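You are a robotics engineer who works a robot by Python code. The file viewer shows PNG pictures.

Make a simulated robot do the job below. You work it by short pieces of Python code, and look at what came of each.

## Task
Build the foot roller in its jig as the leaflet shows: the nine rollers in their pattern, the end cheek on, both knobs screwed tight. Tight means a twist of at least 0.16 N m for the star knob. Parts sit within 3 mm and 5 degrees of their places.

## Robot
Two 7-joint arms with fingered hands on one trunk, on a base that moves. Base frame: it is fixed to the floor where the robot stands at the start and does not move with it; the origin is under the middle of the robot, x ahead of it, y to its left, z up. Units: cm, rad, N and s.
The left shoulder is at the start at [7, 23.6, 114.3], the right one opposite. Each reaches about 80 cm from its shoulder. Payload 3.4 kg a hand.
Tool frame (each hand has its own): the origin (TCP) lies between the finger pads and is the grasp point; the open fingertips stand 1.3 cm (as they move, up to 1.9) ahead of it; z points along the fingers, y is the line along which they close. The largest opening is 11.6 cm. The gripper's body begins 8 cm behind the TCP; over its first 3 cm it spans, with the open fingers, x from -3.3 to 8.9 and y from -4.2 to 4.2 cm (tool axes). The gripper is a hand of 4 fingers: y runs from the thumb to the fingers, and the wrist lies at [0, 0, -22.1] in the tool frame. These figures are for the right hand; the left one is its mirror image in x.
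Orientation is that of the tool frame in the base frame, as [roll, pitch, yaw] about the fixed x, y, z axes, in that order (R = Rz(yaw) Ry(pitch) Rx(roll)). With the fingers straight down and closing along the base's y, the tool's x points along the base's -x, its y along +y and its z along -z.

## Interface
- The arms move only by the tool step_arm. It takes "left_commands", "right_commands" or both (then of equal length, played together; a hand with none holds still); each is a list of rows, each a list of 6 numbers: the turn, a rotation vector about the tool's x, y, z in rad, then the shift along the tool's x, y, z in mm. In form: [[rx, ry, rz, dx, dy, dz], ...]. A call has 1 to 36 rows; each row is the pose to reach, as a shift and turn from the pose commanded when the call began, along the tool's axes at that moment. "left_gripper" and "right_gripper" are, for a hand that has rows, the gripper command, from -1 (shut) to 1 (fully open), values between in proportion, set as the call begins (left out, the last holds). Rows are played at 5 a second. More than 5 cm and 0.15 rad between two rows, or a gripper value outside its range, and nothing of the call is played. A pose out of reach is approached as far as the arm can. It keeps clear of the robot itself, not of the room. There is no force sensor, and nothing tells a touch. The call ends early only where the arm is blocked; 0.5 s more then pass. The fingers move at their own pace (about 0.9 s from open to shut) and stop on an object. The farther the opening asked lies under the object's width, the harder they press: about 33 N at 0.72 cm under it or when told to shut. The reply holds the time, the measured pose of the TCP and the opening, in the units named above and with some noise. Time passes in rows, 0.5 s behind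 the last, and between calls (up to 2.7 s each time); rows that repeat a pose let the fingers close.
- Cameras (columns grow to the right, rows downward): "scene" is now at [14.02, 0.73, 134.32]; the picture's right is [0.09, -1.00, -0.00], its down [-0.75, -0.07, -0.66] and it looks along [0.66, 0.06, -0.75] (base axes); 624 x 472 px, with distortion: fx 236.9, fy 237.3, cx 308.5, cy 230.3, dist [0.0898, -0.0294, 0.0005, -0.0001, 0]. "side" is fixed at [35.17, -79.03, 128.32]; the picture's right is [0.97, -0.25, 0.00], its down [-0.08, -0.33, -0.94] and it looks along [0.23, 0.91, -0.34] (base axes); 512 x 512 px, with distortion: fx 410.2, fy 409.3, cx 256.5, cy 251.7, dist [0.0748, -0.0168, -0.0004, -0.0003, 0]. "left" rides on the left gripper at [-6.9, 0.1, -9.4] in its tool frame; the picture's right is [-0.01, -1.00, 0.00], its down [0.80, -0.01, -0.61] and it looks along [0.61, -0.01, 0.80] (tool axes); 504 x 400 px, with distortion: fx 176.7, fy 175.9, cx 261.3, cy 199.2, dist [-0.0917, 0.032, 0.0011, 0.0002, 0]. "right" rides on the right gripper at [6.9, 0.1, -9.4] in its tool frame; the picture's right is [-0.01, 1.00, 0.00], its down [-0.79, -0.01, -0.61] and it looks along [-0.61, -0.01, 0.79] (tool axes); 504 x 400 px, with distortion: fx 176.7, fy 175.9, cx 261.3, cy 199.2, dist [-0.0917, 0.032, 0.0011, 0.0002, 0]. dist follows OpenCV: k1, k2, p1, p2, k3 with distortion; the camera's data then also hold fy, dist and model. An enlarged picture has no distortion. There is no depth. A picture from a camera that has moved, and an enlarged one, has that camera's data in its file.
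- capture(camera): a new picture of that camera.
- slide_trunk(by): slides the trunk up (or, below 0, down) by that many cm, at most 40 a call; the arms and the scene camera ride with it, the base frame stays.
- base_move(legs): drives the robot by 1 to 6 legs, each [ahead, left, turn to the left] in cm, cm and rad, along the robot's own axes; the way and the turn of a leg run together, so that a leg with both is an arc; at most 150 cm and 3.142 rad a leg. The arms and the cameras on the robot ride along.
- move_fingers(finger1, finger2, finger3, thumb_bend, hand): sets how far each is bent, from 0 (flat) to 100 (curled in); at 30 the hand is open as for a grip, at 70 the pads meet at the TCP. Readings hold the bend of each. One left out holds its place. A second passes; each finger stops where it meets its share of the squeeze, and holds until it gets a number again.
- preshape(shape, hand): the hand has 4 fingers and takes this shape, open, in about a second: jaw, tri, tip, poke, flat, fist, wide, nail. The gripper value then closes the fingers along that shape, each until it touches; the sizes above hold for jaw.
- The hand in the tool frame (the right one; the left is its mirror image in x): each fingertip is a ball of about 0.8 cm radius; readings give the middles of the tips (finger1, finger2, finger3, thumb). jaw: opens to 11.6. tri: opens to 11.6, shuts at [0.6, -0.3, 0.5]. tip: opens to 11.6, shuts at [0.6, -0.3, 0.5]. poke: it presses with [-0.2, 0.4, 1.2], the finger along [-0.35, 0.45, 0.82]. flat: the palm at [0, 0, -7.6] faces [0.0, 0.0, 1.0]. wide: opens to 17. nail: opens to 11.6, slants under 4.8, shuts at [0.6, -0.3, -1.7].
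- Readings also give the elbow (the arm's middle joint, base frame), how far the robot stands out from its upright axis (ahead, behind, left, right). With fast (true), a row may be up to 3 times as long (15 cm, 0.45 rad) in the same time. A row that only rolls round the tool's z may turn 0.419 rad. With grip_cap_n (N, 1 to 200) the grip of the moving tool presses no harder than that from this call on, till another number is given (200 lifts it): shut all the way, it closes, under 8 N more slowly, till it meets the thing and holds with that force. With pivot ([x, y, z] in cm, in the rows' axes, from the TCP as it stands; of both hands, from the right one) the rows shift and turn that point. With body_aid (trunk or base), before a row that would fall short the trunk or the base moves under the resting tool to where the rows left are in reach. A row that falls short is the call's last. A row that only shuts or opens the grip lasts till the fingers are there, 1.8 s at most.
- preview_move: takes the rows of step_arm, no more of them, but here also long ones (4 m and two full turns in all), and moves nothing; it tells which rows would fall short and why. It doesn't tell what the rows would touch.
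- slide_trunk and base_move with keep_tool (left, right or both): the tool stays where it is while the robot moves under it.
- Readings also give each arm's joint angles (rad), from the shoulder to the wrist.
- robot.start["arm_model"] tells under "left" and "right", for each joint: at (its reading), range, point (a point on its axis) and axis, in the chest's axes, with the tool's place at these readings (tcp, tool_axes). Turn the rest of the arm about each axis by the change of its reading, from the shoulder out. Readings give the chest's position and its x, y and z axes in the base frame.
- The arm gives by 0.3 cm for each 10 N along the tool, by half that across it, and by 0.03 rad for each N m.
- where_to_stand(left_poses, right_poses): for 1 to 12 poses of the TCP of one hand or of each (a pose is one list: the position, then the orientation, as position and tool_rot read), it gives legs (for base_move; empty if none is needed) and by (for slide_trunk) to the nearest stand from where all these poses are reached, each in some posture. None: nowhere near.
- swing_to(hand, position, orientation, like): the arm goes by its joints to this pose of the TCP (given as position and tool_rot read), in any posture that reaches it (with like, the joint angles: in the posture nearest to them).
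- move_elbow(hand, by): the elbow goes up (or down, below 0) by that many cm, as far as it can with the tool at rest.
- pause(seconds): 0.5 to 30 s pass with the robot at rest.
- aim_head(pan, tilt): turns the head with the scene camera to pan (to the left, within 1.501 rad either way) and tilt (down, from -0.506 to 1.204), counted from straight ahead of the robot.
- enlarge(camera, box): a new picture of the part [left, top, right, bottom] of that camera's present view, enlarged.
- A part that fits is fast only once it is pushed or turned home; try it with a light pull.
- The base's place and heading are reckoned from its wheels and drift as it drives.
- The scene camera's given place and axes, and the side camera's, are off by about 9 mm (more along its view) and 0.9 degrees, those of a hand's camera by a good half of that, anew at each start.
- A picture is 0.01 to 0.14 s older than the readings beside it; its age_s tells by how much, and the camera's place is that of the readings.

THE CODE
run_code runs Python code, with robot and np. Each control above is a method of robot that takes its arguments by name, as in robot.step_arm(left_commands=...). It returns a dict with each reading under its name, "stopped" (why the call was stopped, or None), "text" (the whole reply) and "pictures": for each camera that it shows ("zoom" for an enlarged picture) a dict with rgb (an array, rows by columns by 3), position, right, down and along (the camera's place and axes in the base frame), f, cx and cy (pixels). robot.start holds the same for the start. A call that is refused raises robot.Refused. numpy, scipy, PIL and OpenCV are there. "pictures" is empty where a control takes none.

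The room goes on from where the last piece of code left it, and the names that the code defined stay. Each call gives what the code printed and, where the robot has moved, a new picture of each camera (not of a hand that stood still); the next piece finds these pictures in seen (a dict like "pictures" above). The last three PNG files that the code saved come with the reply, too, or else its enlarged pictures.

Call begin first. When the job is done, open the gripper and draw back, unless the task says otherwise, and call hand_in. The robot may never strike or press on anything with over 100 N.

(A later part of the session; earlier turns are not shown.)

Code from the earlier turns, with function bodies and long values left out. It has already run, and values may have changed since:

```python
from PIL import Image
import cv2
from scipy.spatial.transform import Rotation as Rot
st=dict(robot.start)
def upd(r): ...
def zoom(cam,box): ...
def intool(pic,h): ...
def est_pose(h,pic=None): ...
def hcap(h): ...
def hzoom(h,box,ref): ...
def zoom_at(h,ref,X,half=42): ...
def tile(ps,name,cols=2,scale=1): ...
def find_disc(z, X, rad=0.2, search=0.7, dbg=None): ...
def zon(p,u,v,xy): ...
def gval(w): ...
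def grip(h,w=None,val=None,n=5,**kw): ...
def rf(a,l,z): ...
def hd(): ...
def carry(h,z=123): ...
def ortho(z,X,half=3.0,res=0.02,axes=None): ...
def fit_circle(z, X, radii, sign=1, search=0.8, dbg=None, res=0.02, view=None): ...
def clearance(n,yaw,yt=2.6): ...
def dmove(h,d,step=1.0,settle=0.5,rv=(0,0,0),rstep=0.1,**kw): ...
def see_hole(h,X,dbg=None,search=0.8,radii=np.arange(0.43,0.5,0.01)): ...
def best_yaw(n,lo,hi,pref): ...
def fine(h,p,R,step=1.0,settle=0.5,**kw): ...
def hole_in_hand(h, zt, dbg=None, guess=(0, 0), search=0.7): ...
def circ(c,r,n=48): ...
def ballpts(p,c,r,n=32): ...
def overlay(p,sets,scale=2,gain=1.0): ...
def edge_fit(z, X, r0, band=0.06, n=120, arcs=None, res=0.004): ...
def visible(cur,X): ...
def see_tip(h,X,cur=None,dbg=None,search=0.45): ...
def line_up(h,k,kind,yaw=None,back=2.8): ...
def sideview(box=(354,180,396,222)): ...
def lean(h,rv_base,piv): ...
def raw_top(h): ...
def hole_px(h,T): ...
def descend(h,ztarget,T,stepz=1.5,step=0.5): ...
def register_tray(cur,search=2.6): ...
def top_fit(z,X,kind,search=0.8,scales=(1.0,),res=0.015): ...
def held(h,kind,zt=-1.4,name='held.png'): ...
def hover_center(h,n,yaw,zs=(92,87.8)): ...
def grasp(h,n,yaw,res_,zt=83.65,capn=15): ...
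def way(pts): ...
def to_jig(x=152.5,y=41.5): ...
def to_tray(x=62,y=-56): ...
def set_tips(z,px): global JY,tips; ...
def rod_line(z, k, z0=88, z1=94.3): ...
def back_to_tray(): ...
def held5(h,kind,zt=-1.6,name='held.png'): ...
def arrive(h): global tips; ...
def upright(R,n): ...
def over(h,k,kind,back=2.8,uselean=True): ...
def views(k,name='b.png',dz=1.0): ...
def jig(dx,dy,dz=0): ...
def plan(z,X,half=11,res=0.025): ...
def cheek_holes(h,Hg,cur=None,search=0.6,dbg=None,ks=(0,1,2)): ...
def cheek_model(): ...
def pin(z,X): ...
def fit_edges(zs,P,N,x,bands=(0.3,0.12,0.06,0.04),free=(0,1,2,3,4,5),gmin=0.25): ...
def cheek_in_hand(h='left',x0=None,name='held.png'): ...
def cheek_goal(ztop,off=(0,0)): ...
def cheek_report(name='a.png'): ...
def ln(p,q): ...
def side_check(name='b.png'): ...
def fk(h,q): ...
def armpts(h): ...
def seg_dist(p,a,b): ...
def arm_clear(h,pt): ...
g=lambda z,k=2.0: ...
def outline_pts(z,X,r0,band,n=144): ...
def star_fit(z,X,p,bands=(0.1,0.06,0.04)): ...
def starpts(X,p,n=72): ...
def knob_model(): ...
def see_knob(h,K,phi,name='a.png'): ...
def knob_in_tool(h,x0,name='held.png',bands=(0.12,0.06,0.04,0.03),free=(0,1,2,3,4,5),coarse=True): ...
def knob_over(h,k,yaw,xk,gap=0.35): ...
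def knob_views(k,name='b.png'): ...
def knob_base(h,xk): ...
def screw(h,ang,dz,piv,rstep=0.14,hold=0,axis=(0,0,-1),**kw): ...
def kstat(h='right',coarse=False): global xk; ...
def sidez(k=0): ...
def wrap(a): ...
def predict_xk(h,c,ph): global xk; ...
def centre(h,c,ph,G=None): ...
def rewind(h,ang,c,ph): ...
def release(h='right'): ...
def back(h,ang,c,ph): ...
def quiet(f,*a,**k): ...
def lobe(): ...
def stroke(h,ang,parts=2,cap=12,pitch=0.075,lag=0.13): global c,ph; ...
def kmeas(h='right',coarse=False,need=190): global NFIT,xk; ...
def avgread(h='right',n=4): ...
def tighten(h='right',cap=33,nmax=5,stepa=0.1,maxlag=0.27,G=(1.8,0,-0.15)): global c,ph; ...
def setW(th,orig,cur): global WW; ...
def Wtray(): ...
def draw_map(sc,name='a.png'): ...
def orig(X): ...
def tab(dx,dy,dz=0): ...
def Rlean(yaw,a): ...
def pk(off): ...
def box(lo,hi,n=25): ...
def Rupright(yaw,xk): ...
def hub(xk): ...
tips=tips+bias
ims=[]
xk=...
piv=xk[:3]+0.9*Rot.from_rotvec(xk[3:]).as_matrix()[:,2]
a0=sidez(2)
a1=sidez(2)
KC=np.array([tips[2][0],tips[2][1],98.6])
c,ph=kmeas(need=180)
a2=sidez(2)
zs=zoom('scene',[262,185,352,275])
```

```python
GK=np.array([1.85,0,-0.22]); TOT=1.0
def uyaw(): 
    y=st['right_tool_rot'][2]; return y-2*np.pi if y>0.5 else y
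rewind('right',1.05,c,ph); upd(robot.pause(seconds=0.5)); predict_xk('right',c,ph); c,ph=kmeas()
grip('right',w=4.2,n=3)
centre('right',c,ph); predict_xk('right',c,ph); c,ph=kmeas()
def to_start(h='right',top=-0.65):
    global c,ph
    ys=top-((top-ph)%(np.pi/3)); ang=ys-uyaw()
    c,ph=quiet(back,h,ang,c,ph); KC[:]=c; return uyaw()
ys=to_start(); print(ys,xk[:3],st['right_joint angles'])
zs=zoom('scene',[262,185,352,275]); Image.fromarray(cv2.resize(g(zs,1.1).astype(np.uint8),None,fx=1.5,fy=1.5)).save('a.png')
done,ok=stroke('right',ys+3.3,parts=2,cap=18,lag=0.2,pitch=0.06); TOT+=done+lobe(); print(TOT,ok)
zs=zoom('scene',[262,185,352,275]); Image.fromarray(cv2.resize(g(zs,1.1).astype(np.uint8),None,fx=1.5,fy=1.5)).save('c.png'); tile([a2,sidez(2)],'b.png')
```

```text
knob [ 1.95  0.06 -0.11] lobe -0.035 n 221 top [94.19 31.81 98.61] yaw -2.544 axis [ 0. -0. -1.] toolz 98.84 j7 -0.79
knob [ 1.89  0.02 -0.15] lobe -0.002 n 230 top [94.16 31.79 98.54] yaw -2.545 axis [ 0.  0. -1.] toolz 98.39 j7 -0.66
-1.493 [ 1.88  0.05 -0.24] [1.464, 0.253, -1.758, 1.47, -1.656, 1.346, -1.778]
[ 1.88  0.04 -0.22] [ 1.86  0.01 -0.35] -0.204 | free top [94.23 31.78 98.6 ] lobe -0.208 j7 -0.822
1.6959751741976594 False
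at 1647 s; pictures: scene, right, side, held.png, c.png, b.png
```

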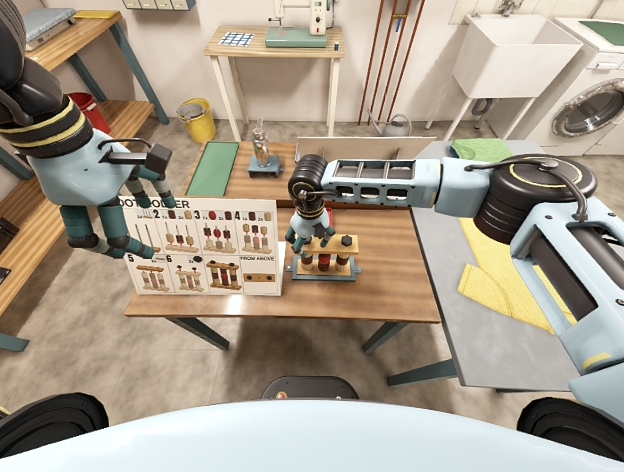

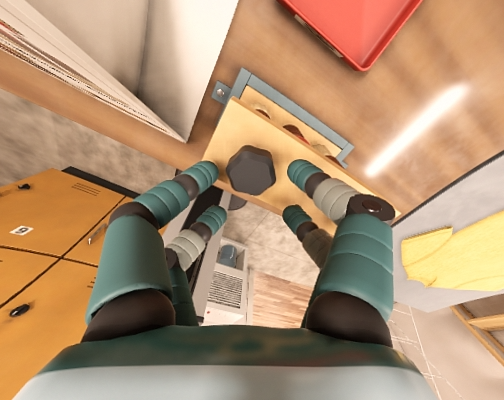

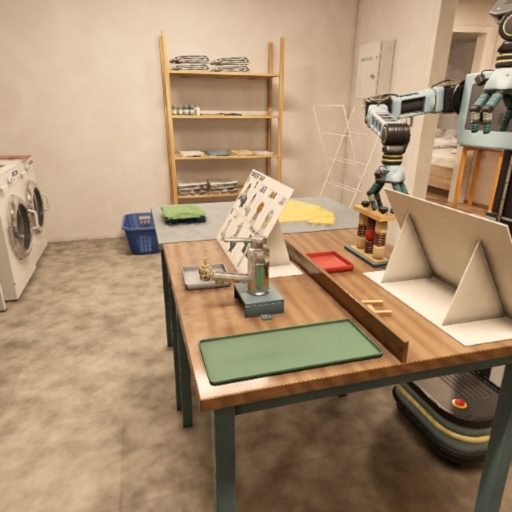

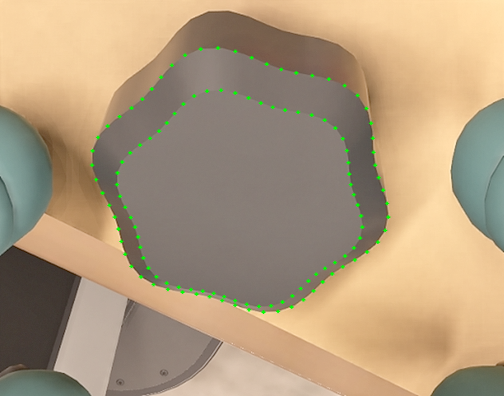

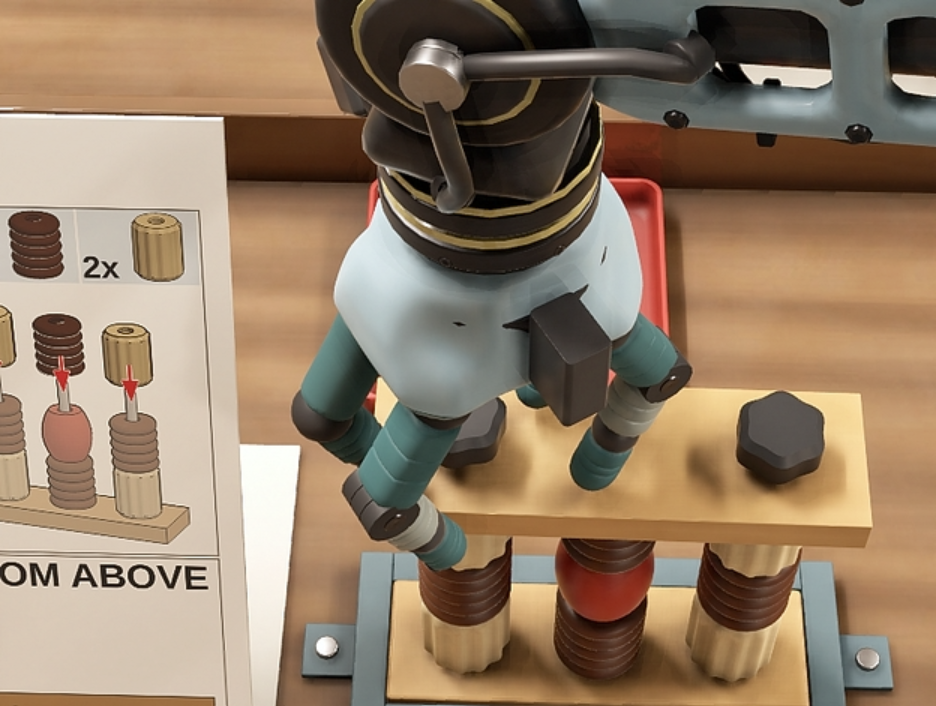

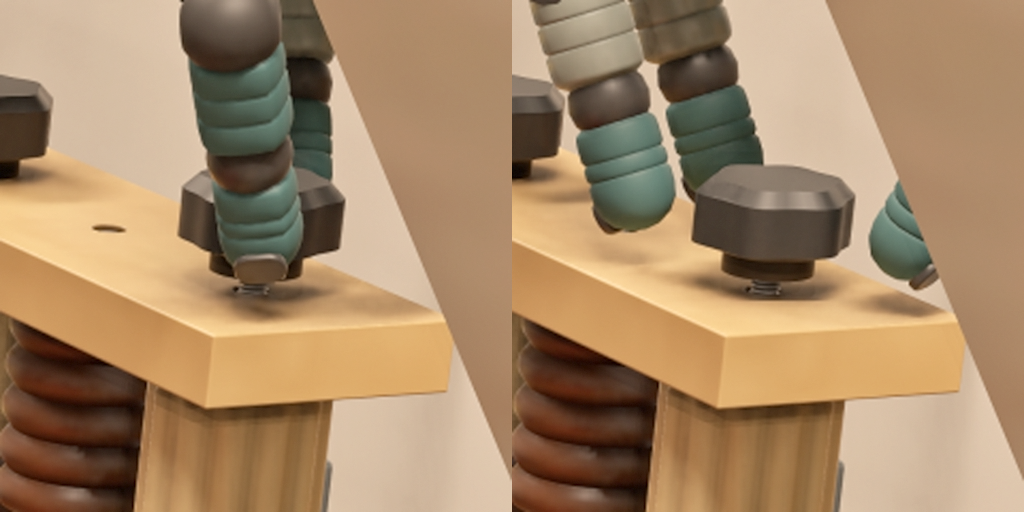

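```python
def stroke(h,ang,parts=2,cap=12,pitch=0.075,lag=0.13):
    global c,ph
    grip(h,val=-1,n=6,grip_cap_n=cap); upd(robot.pause(seconds=0.7)); c,ph=quiet(kmeas,h); out=[xk[:3].round(2),'gap %.2f'%(st[h+'_fingertips'][0][1]-st[h+'_fingertips'][3][1])]; done=0; ok=True
    for i in range(parts):
        r=screw(h,ang/parts,-pitch*ang/parts/(2*np.pi)-0.01,xk[:3]); done+=ang/parts
        upd(robot.pause(seconds=0.5)); c,ph=quiet(kmeas,h); out+=[xk[:3].round(2),round(lobe(),3)]
        if r.get('stopped') or abs(lobe())>lag or abs(xk[0]-1.9)>0.45: ok=False; break
    c,ph=quiet(release,h); print(*out,'| free top',c.round(2),'lobe %.3f'%lobe(),'j7',st[h+'_joint angles'][6])
    return done,ok
ims=[sidez(2)]
for k in range(2):
    ys=to_start(); done,ok=stroke('right',ys+3.3,parts=4,cap=18,lag=0.2,pitch=0.06); TOT+=done+lobe(); print(ys,TOT,ok); ims.append(sidez(2))
    if not ok: break
tile(ims,'b.png',cols=3)
```

```text
[ 2.04 -0.05 -0.29] gap 3.98 [ 2.08 -0.03 -0.37] -0.019 [ 2.12 -0.   -0.39] -0.028 [ 2.22  0.04 -0.43] -0.009 [ 2.26  0.03 -0.45] -0.009 | free top [94.28 31.75 98.55] lobe -0.009 j7 0.093
-1.152 3.8351641763738824 True
[ 1.83  0.02 -0.25] gap 4.24 [ 1.79 -0.04 -0.28] -0.115 [ 1.76 -0.03 -0.31] -0.152 [ 1.76 -0.05 -0.32] -0.157 [ 1.75 -0.05 -0.35] -0.165 | free top [94.21 31.75 98.5 ] lobe -0.162 j7 0.087
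-1.194 5.779602507686631 True
at 1681 s; pictures: scene, right, side, held.png, b.png
```

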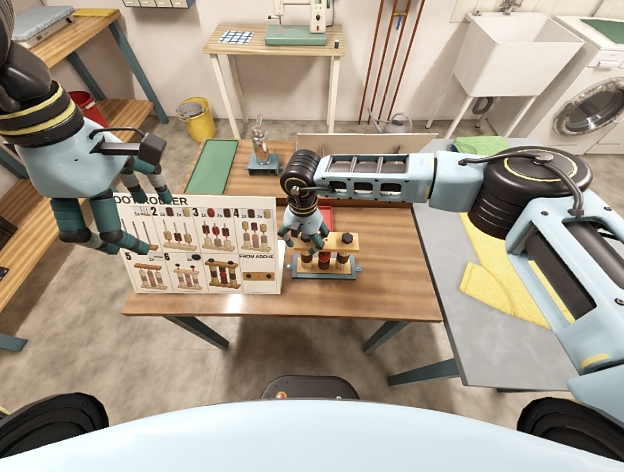

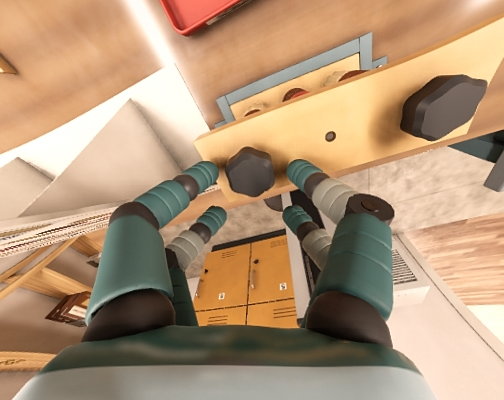

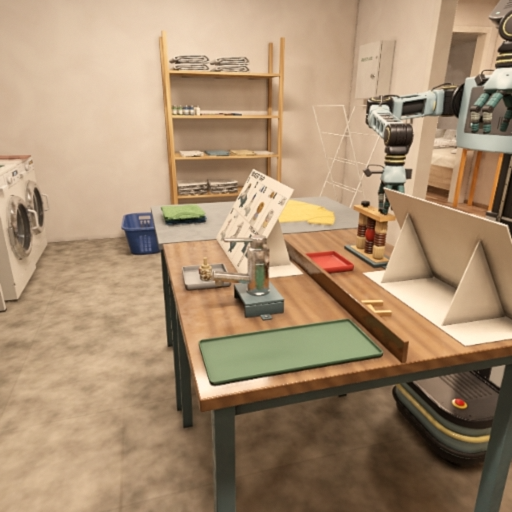

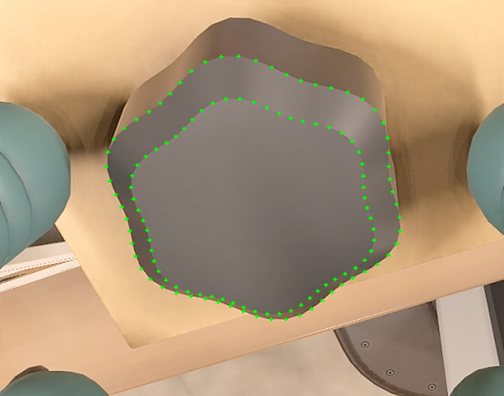

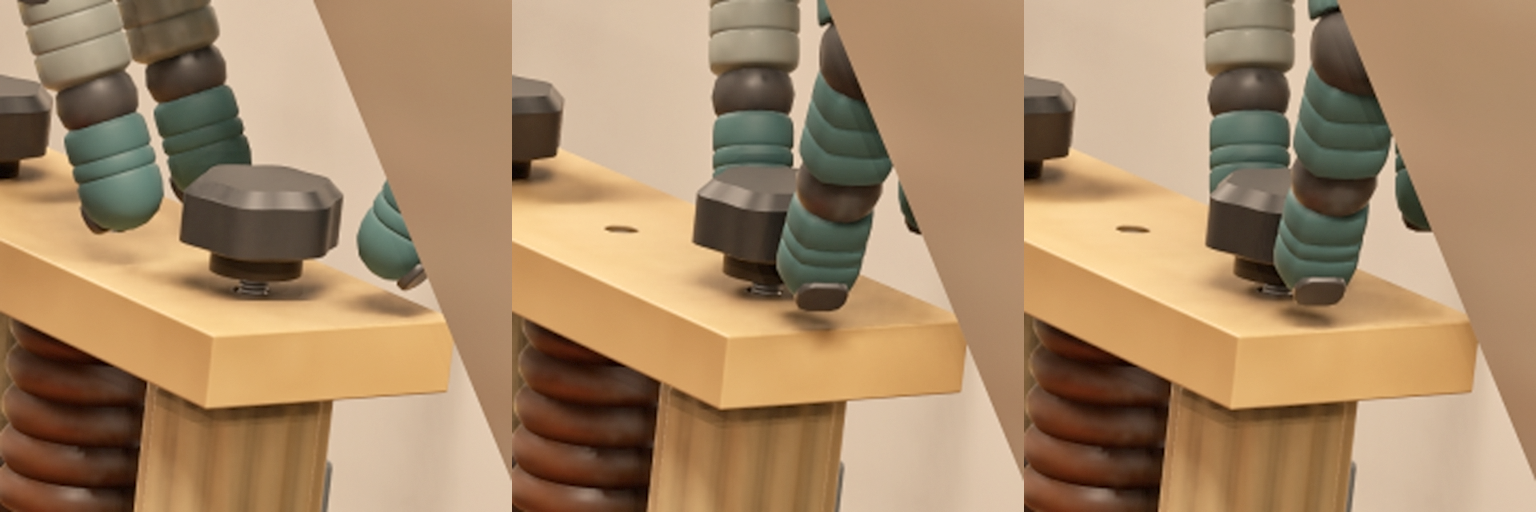

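```python
def gap(h='right'): return st[h+'_fingertips'][0][1]-st[h+'_fingertips'][3][1]
def stroke(h,ang,parts=2,cap=12,pitch=0.075,lag=0.13):
    global c,ph
    grip(h,val=-1,n=5,grip_cap_n=cap); upd(robot.pause(seconds=0.5)); gs=[round(gap(h),2)]
    for j in range(2):
        if gap(h)<4.13: break
        grip(h,val=-1,n=3,grip_cap_n=cap+2*(j+1)); gs.append(round(gap(h),2))
    c,ph=quiet(kmeas,h); out=[xk[:3].round(2),gs]; done=0; ok=True
    for i in range(parts):
        r=screw(h,ang/parts,-pitch*ang/parts/(2*np.pi)-0.01,xk[:3]); done+=ang/parts
        upd(robot.pause(seconds=0.5)); c,ph=quiet(kmeas,h); out+=[xk[:3].round(2),round(lobe(),3)]
        if r.get('stopped') or abs(lobe())>lag or abs(xk[0]-1.9)>0.5: ok=False; break
    c,ph=quiet(release,h); print(*out,'| free top',c.round(2),'lobe %.3f'%lobe(),'j7',st[h+'_joint angles'][6])
    return done,ok
ims=[]
for k in range(5):
    ys=to_start(); ims.append(sidez(2)); done,ok=stroke('right',ys+3.3,parts=2,cap=16,lag=0.28,pitch=0.06); TOT+=done+lobe(); print(round(ys,2),round(TOT,2),ok)
    if not ok: break
tile([ims[0],ims[len(ims)//2],ims[-1]],'b.png',cols=3)
```

```text
[ 1.9  -0.05 -0.23] [4.21, 4.02] [ 1.88  0.   -0.25] -0.087 [ 1.83  0.01 -0.22] -0.146 | free top [94.28 31.7  98.5 ] lobe -0.145 j7 0.084
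-1.05 7.89 True
[ 1.95 -0.01 -0.23] [4.08] [ 2.    0.05 -0.26] -0.042 [ 2.05  0.03 -0.21] -0.036 | free top [94.24 31.69 98.46] lobe -0.036 j7 0.094
-1.06 10.09 True
[ 1.98  0.03 -0.16] [4.05] [ 1.98  0.07 -0.14] -0.03 [ 2.07  0.06 -0.09] -0.012 | free top [94.36 31.64 98.41] lobe -0.012 j7 0.096
-1.17 12.21 True
[ 1.79  0.01 -0.24] [4.1] [ 1.79  0.02 -0.2 ] -0.098 [ 1.76  0.03 -0.24] -0.121 | free top [94.27 31.69 98.44] lobe -0.122 j7 0.084
-1.19 14.2 True
[ 1.91 -0.04 -0.16] [4.17, 4.18, 4.11] [ 2.02  0.02 -0.17] -0.019 [ 2.07  0.03 -0.14] -0.024 | free top [94.29 31.64 98.37] lobe -0.017 j7 0.091
-1.08 16.4 True
at 1761 s; pictures: scene, side, held.png, b.png
```

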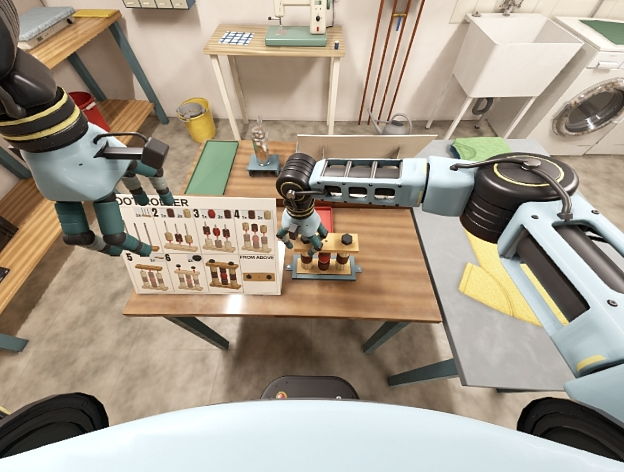

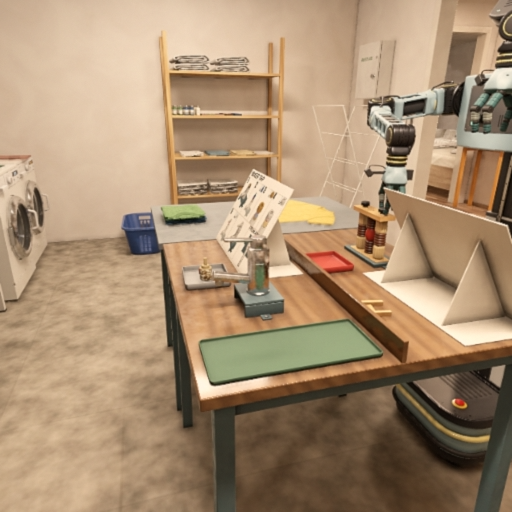

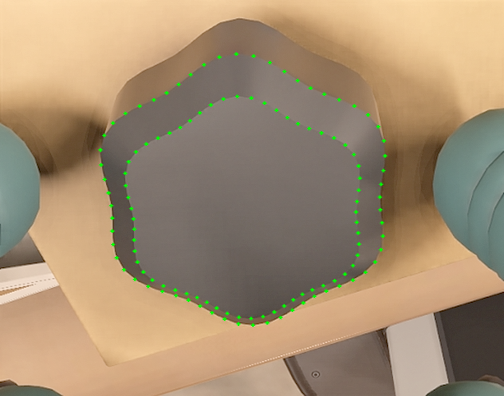

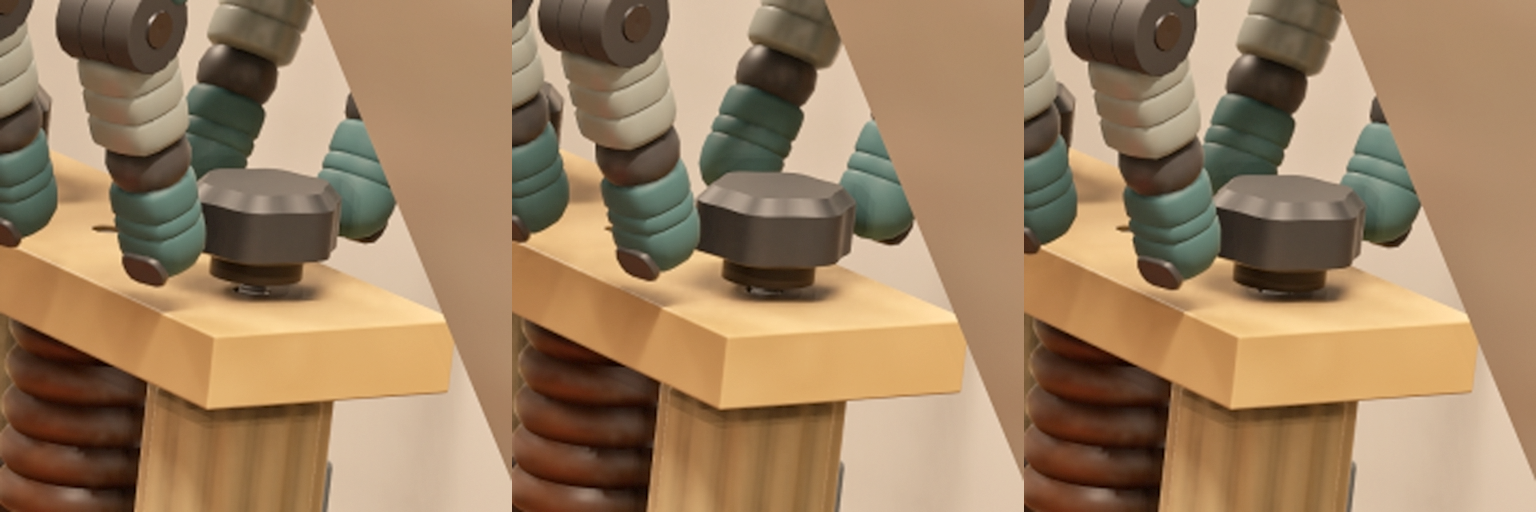

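```python
GK=np.array([1.88,0,-0.19]); ims=[]
for k in range(4):
    ys=to_start(); ims.append(sidez(2)); done,ok=stroke('right',ys+3.3,parts=3,cap=18,lag=0.22,pitch=0.04); TOT+=done+lobe(); print(round(ys,2),round(TOT,2),ok)
    if not ok: break
ys=to_start(); ims.append(sidez(2))
tile([ims[0],ims[len(ims)//2],ims[-1]],'b.png',cols=3)
```

```text
[ 1.95  0.06 -0.26] [4.07] [ 1.94  0.1  -0.2 ] -0.035 [ 2.03  0.11 -0.18] -0.016 [ 2.07  0.08 -0.24] -0.015 | free top [94.27 31.76 98.33] lobe -0.016 j7 0.082
-1.18 18.5 True
[ 1.91 -0.03 -0.27] [4.1] [ 2.06  0.01 -0.32] -0.018 [ 2.1   0.01 -0.33] -0.025 [ 2.18 -0.01 -0.41] -0.008 | free top [94.21 31.71 98.31] lobe 0.001 j7 0.093
-1.18 20.62 True
[ 1.96  0.03 -0.15] [4.05] [ 1.99  0.06 -0.17] -0.023 [ 2.02  0.1  -0.13] -0.028 [ 2.06  0.07 -0.13] -0.033 | free top [94.23 31.73 98.34] lobe -0.022 j7 0.091
-1.21 22.69 True
[ 1.9   0.01 -0.18] [4.1] [ 1.97  0.02 -0.23] -0.045 [ 2.    0.04 -0.23] -0.042 [ 2.04 -0.01 -0.25] -0.032 | free top [94.18 31.72 98.29] lobe -0.032 j7 0.086
-1.19 24.76 True
at 1833 s; pictures: scene, right, side, held.png, b.png
```

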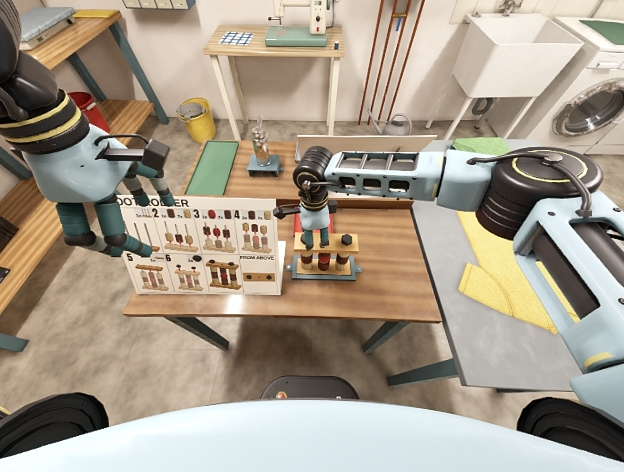

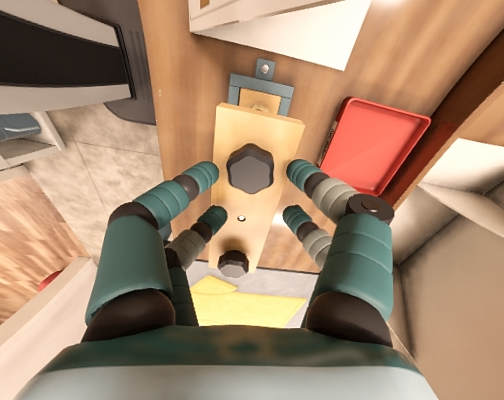

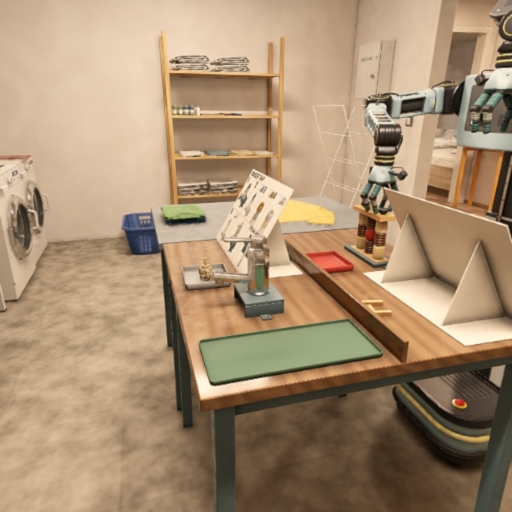

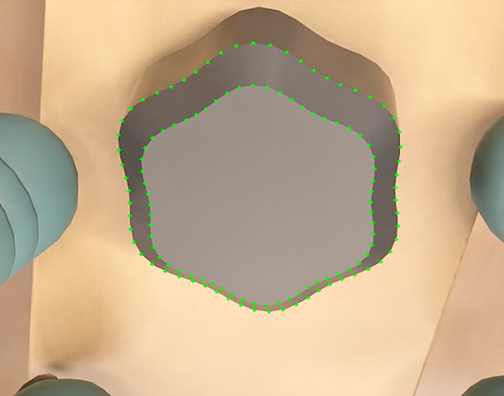

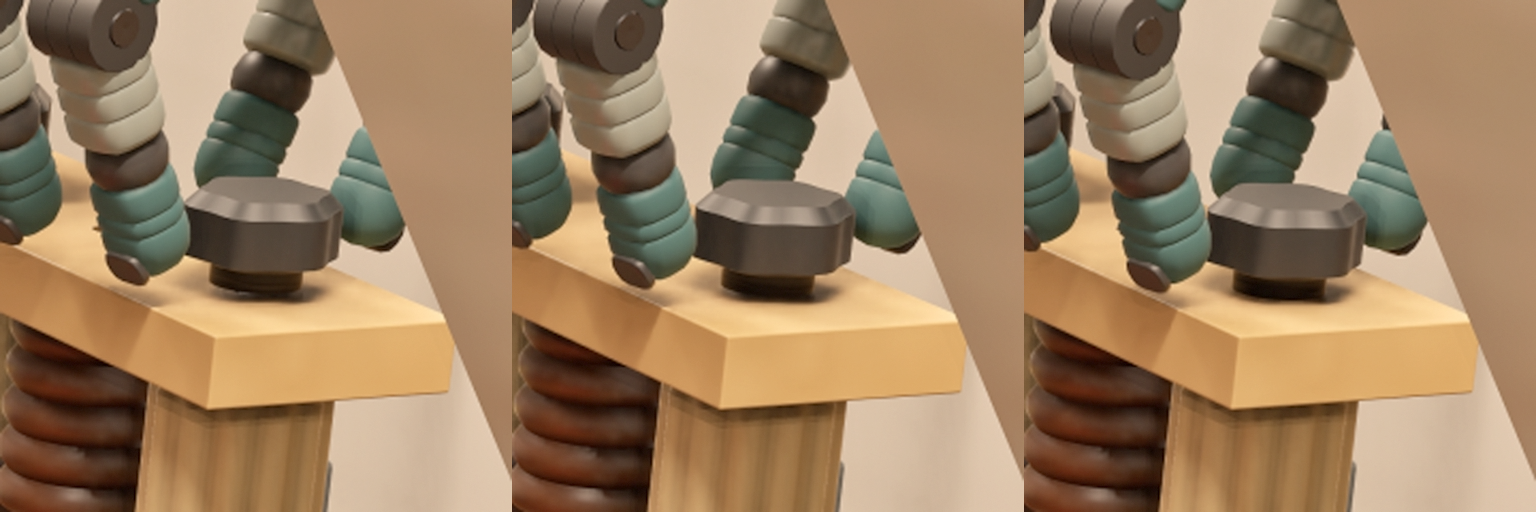

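```python
ims=[]
for k in range(3):
    ims.append(sidez(2)); done,ok=stroke('right',ys+3.3,parts=6,cap=18,lag=0.2,pitch=0.02); TOT+=done+lobe(); print(round(ys,2),round(TOT,2),ok)
    ys=to_start()
    if not ok: break
ims.append(sidez(2)); tile(ims[-3:],'b.png',cols=3)
```

```text
[ 1.95 -0.05 -0.12] [4.07] [ 1.98 -0.04 -0.1 ] -0.026 [ 1.99 -0.04 -0.09] -0.024 [ 1.99 -0.03 -0.08] -0.032 [ 2.05 -0.   -0.08] -0.012 [ 2.08  0.   -0.08] -0.012 [ 2.1  -0.01 -0.08] -0.016 | free top [94.18 31.78 98.19] lobe -0.014 j7 0.094
-1.17 26.88 True
[ 1.97  0.   -0.16] [4.11] [ 1.97  0.02 -0.13] -0.033 [ 1.97  0.03 -0.13] -0.045 [ 1.88  0.04 -0.13] -0.133 [ 1.86  0.06 -0.1 ] -0.171 [ 1.83  0.06 -0.11] -0.226 | free top [94.23 31.77 98.2 ] lobe -0.245 j7 -0.26
-1.19 28.39 False
at 1869 s; pictures: scene, right, side, held.png, b.png
```

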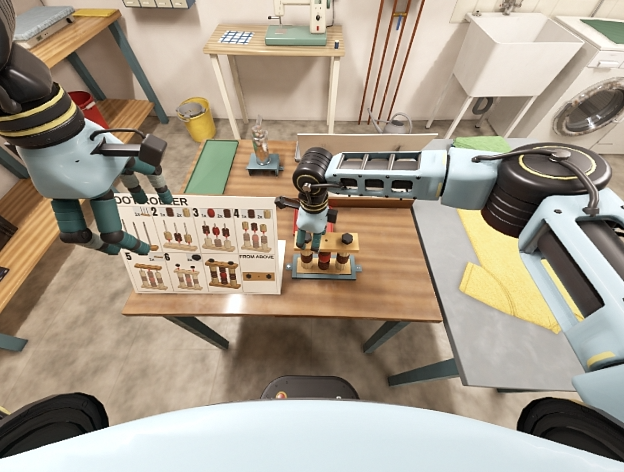

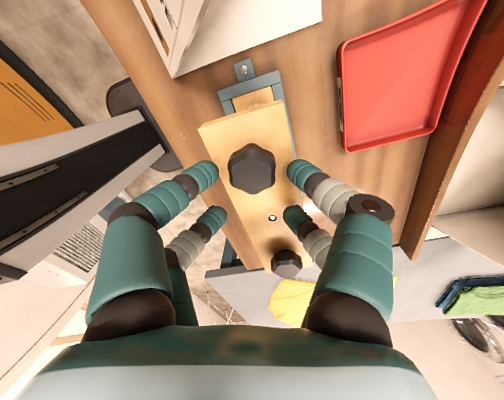

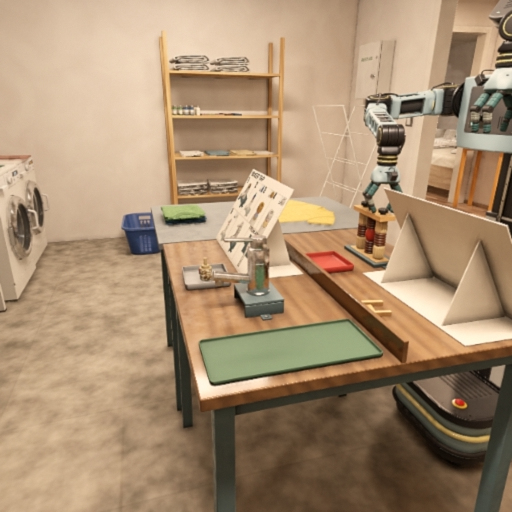

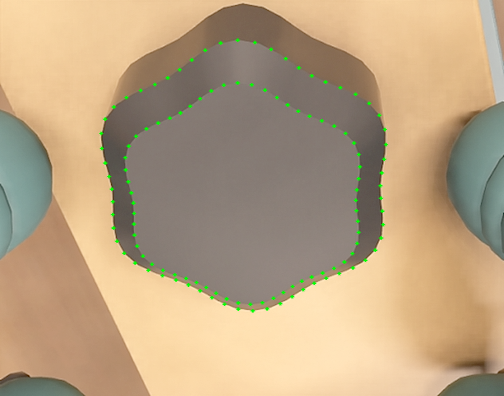

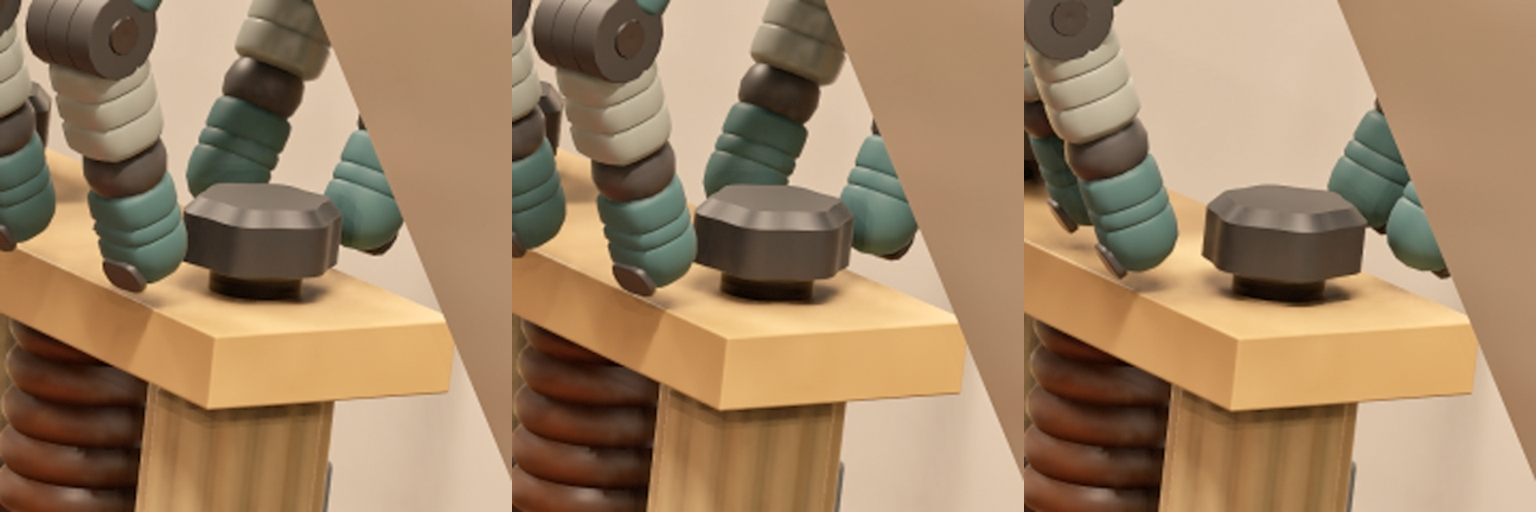

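```python
KI=2; KC[:]=c; tighten(cap=33,nmax=6,stepa=0.1,G=(1.8,0,-0.12))
```

```text
knob [ 1.85 -0.06 -0.14] lobe 0.005 n 234 top [94.14 31.81 98.17] yaw -1.652 axis [ 0.  0. -1.] toolz 98.04 j7 -1.61
knob [ 2.08 -0.02 -0.44] lobe 0.001 n 218 top [94.05 31.71 98.18] yaw -1.650 axis [ 0.    0.01 -1.  ] toolz 97.75 j7 -1.60
knob [ 2.12 -0.01 -0.45] lobe -0.054 n 215 top [93.99 31.56 98.28] yaw -1.690 axis [ 0.01  0.02 -1.  ] toolz 97.83 j7 -1.51
   cmd 0.10 tool turned 0.0970 knob turned 0.038
knob [ 2.17 -0.03 -0.48] lobe -0.060 n 221 top [94.15 31.57 98.22] yaw -1.779 axis [ 0.    0.02 -1.  ] toolz 97.75 j7 -1.41
   cmd 0.20 tool turned 0.1920 knob turned 0.126
knob [ 2.13 -0.06 -0.51] lobe -0.092 n 216 top [94.16 31.6  98.17] yaw -1.850 axis [-0.    0.02 -1.  ] toolz 97.68 j7 -1.30
   cmd 0.30 tool turned 0.2950 knob turned 0.198
knob [ 2.19 -0.08 -0.5 ] lobe -0.051 n 216 top [94.22 31.52 98.18] yaw -1.992 axis [-0.    0.02 -1.  ] toolz 97.68 j7 -1.19
   cmd 0.40 tool turned 0.3970 knob turned 0.340
knob [ 2.2  -0.09 -0.51] lobe -0.059 n 213 top [94.24 31.58 98.26] yaw -2.078 axis [-0.    0.02 -1.  ] toolz 97.76 j7 -1.09
   cmd 0.50 tool turned 0.4900 knob turned 0.426
knob [ 2.16 -0.12 -0.51] lobe -0.101 n 209 top [94.25 31.51 98.19] yaw -2.138 axis [-0.    0.02 -1.  ] toolz 97.70 j7 -0.98
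   cmd 0.60 tool turned 0.5910 knob turned 0.485
knob [ 1.79  0.14 -0.48] lobe -0.119 n 231 top [94.17 31.81 98.12] yaw -2.128 axis [-0.  0. -1.] toolz 97.64 j7 -0.98
yaw change on release -0.0070 j7 0.0080 knob turned 0.476
at 1890 s; pictures: scene, right, side, held.png, b.png
```

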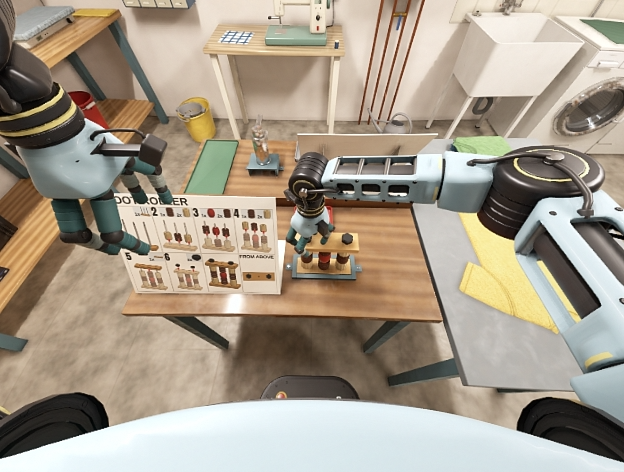

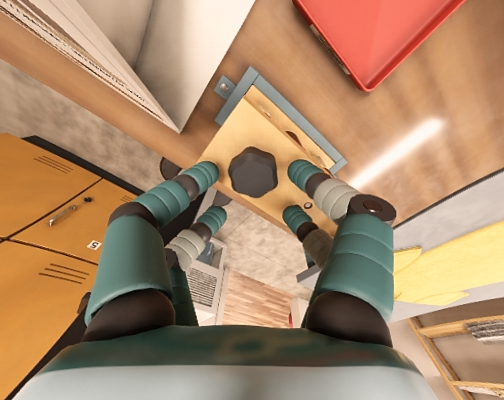

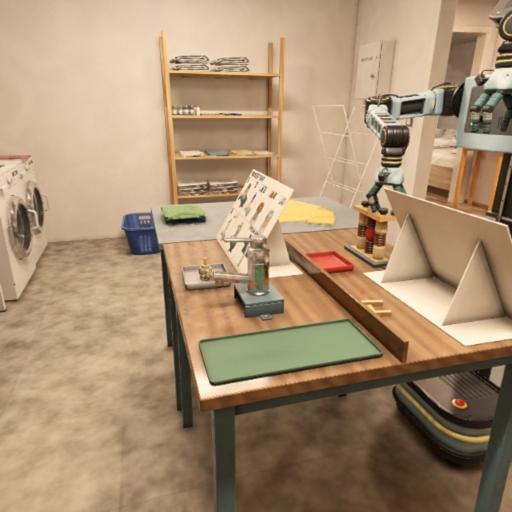

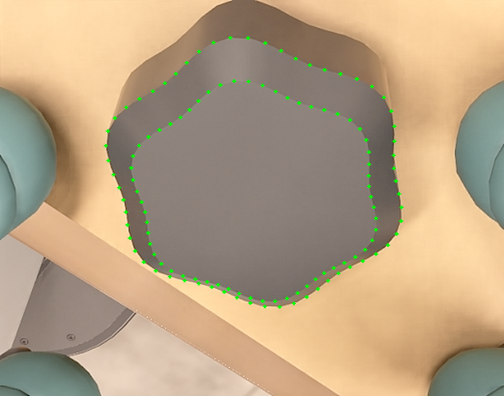

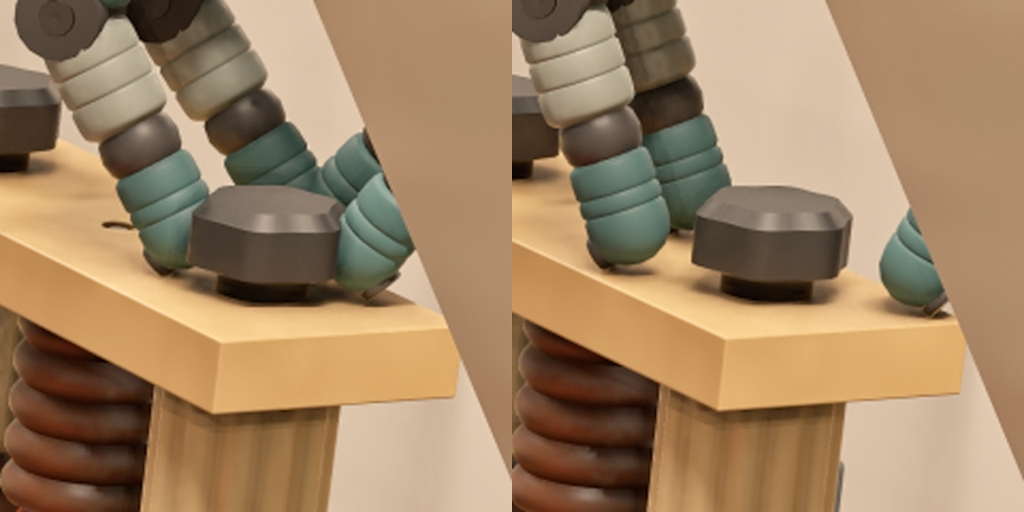

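```python
dmove('right',[0,0,0.25],step=0.25); predict_xk('right',c,ph); c,ph=kmeas()
tighten(cap=33,nmax=5,stepa=0.1,G=(1.8,0,-0.12))
```

```text
knob [ 1.79  0.17 -0.21] lobe -0.119 n 234 top [94.32 31.83 98.23] yaw -2.128 axis [ 0.  0. -1.] toolz 98.02 j7 -0.97
knob [ 1.8  -0.05 -0.08] lobe -0.005 n 236 top [94.23 31.8  98.19] yaw -2.127 axis [ 0.  0. -1.] toolz 98.10 j7 -1.10
knob [ 1.99  0.1  -0.31] lobe -0.013 n 216 top [93.95 31.82 98.25] yaw -2.121 axis [ 0.01  0.   -1.  ] toolz 97.94 j7 -1.10
knob [ 1.85  0.02 -0.25] lobe -0.094 n 206 top [94.13 31.8  98.21] yaw -2.133 axis [ 0.  0. -1.] toolz 97.95 j7 -1.00
   cmd 0.10 tool turned 0.0930 knob turned 0.005
knob [ 1.81  0.01 -0.24] lobe -0.184 n 197 top [94.2  31.79 98.05] yaw -2.138 axis [-0. -0. -1.] toolz 97.80 j7 -0.90
   cmd 0.20 tool turned 0.1880 knob turned 0.011
knob [ 1.8  -0.02 -0.17] lobe -0.274 n 200 top [94.25 31.8  98.12] yaw -2.147 axis [ 0.  0. -1.] toolz 97.95 j7 -0.80
   cmd 0.30 tool turned 0.2870 knob turned 0.020
knob [ 1.78 -0.02 -0.23] lobe -0.294 n 234 top [94.23 31.81 98.13] yaw -2.135 axis [ 0.  0. -1.] toolz 97.90 j7 -0.79
yaw change on release -0.0070 j7 0.0070 knob turned 0.008
at 1907 s; pictures: scene, right, side, held.png, b.png
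```

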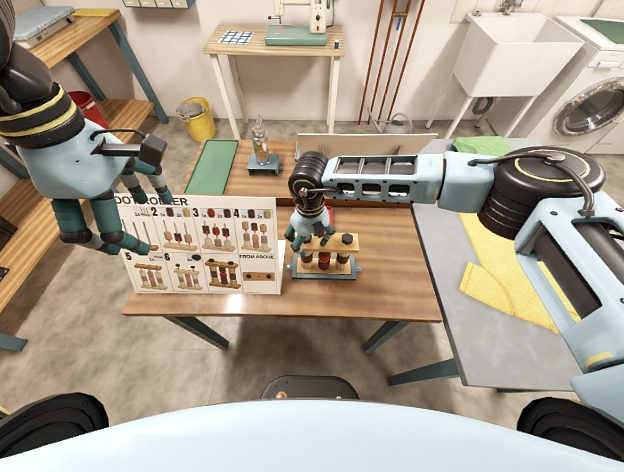

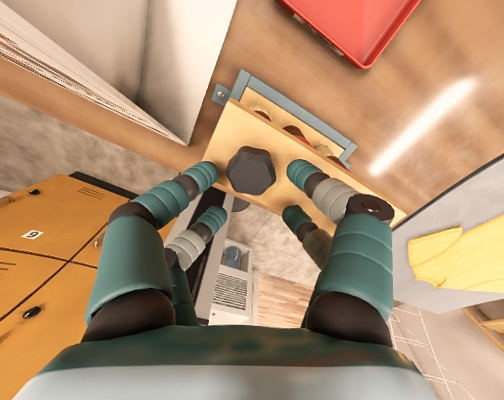

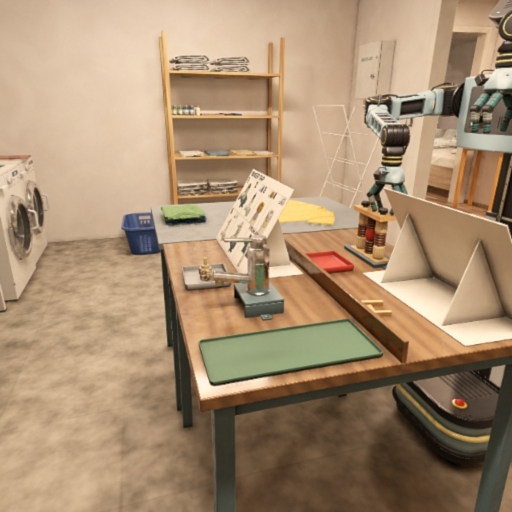

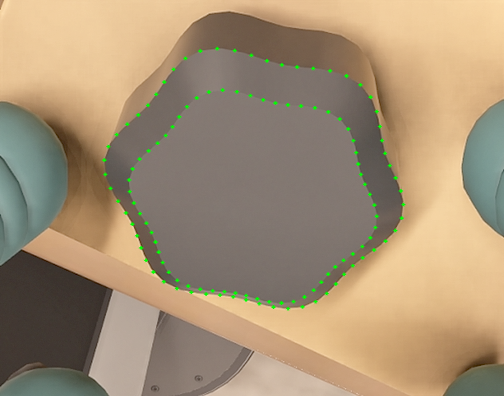

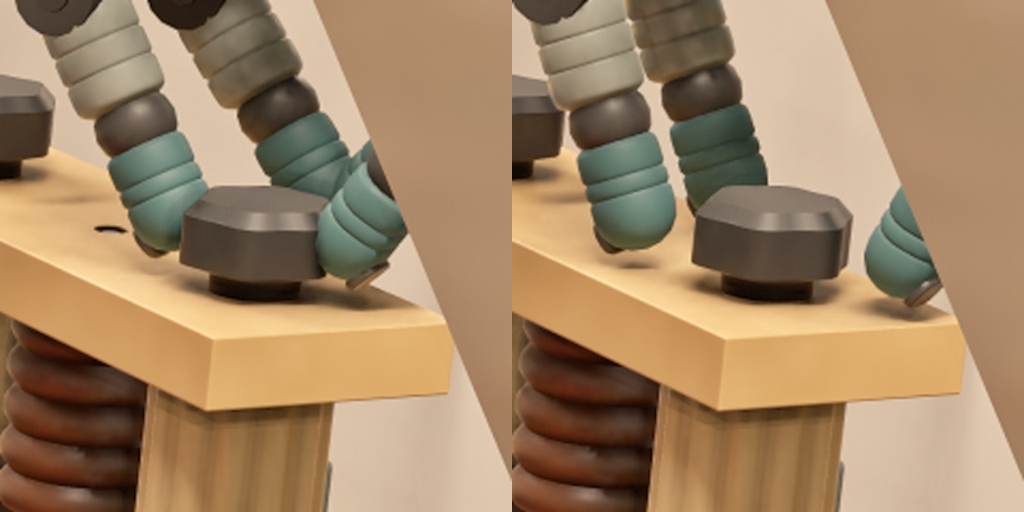

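```python
tighten(cap=33,nmax=4,stepa=0.1,G=(1.93,0,-0.2))
```

```text
knob [ 2.    0.03 -0.24] lobe -0.002 n 238 top [94.17 31.74 98.15] yaw -2.134 axis [-0.  0. -1.] toolz 97.91 j7 -1.09
knob [ 2.18  0.03 -0.56] lobe -0.012 n 217 top [94.02 31.69 98.21] yaw -2.127 axis [ 0.01  0.01 -1.  ] toolz 97.66 j7 -1.09
knob [ 2.19  0.03 -0.56] lobe -0.071 n 216 top [94.1  31.72 98.13] yaw -2.154 axis [ 0.01  0.01 -1.  ] toolz 97.58 j7 -0.99
   cmd 0.10 tool turned 0.0860 knob turned 0.020
knob [ 2.29  0.04 -0.57] lobe -0.130 n 211 top [94.04 31.7  98.35] yaw -2.190 axis [ 0.01  0.01 -1.  ] toolz 97.79 j7 -0.90
   cmd 0.20 tool turned 0.1810 knob turned 0.056
knob [ 2.28  0.03 -0.57] lobe -0.120 n 218 top [94.06 31.57 98.18] yaw -2.303 axis [ 0.01  0.01 -1.  ] toolz 97.62 j7 -0.79
   cmd 0.30 tool turned 0.2850 knob turned 0.169
knob [ 2.29  0.03 -0.58] lobe -0.128 n 215 top [94.09 31.68 98.19] yaw -2.394 axis [ 0.01  0.01 -1.  ] toolz 97.62 j7 -0.68
   cmd 0.40 tool turned 0.3840 knob turned 0.260
knob [ 1.96  0.09 -0.49] lobe -0.151 n 231 top [94.18 31.78 98.18] yaw -2.382 axis [ 0.  0. -1.] toolz 97.69 j7 -0.68
yaw change on release -0.0100 j7 0.0090 knob turned 0.248
at 1925 s; pictures: scene, right, side, held.png, b.png
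```

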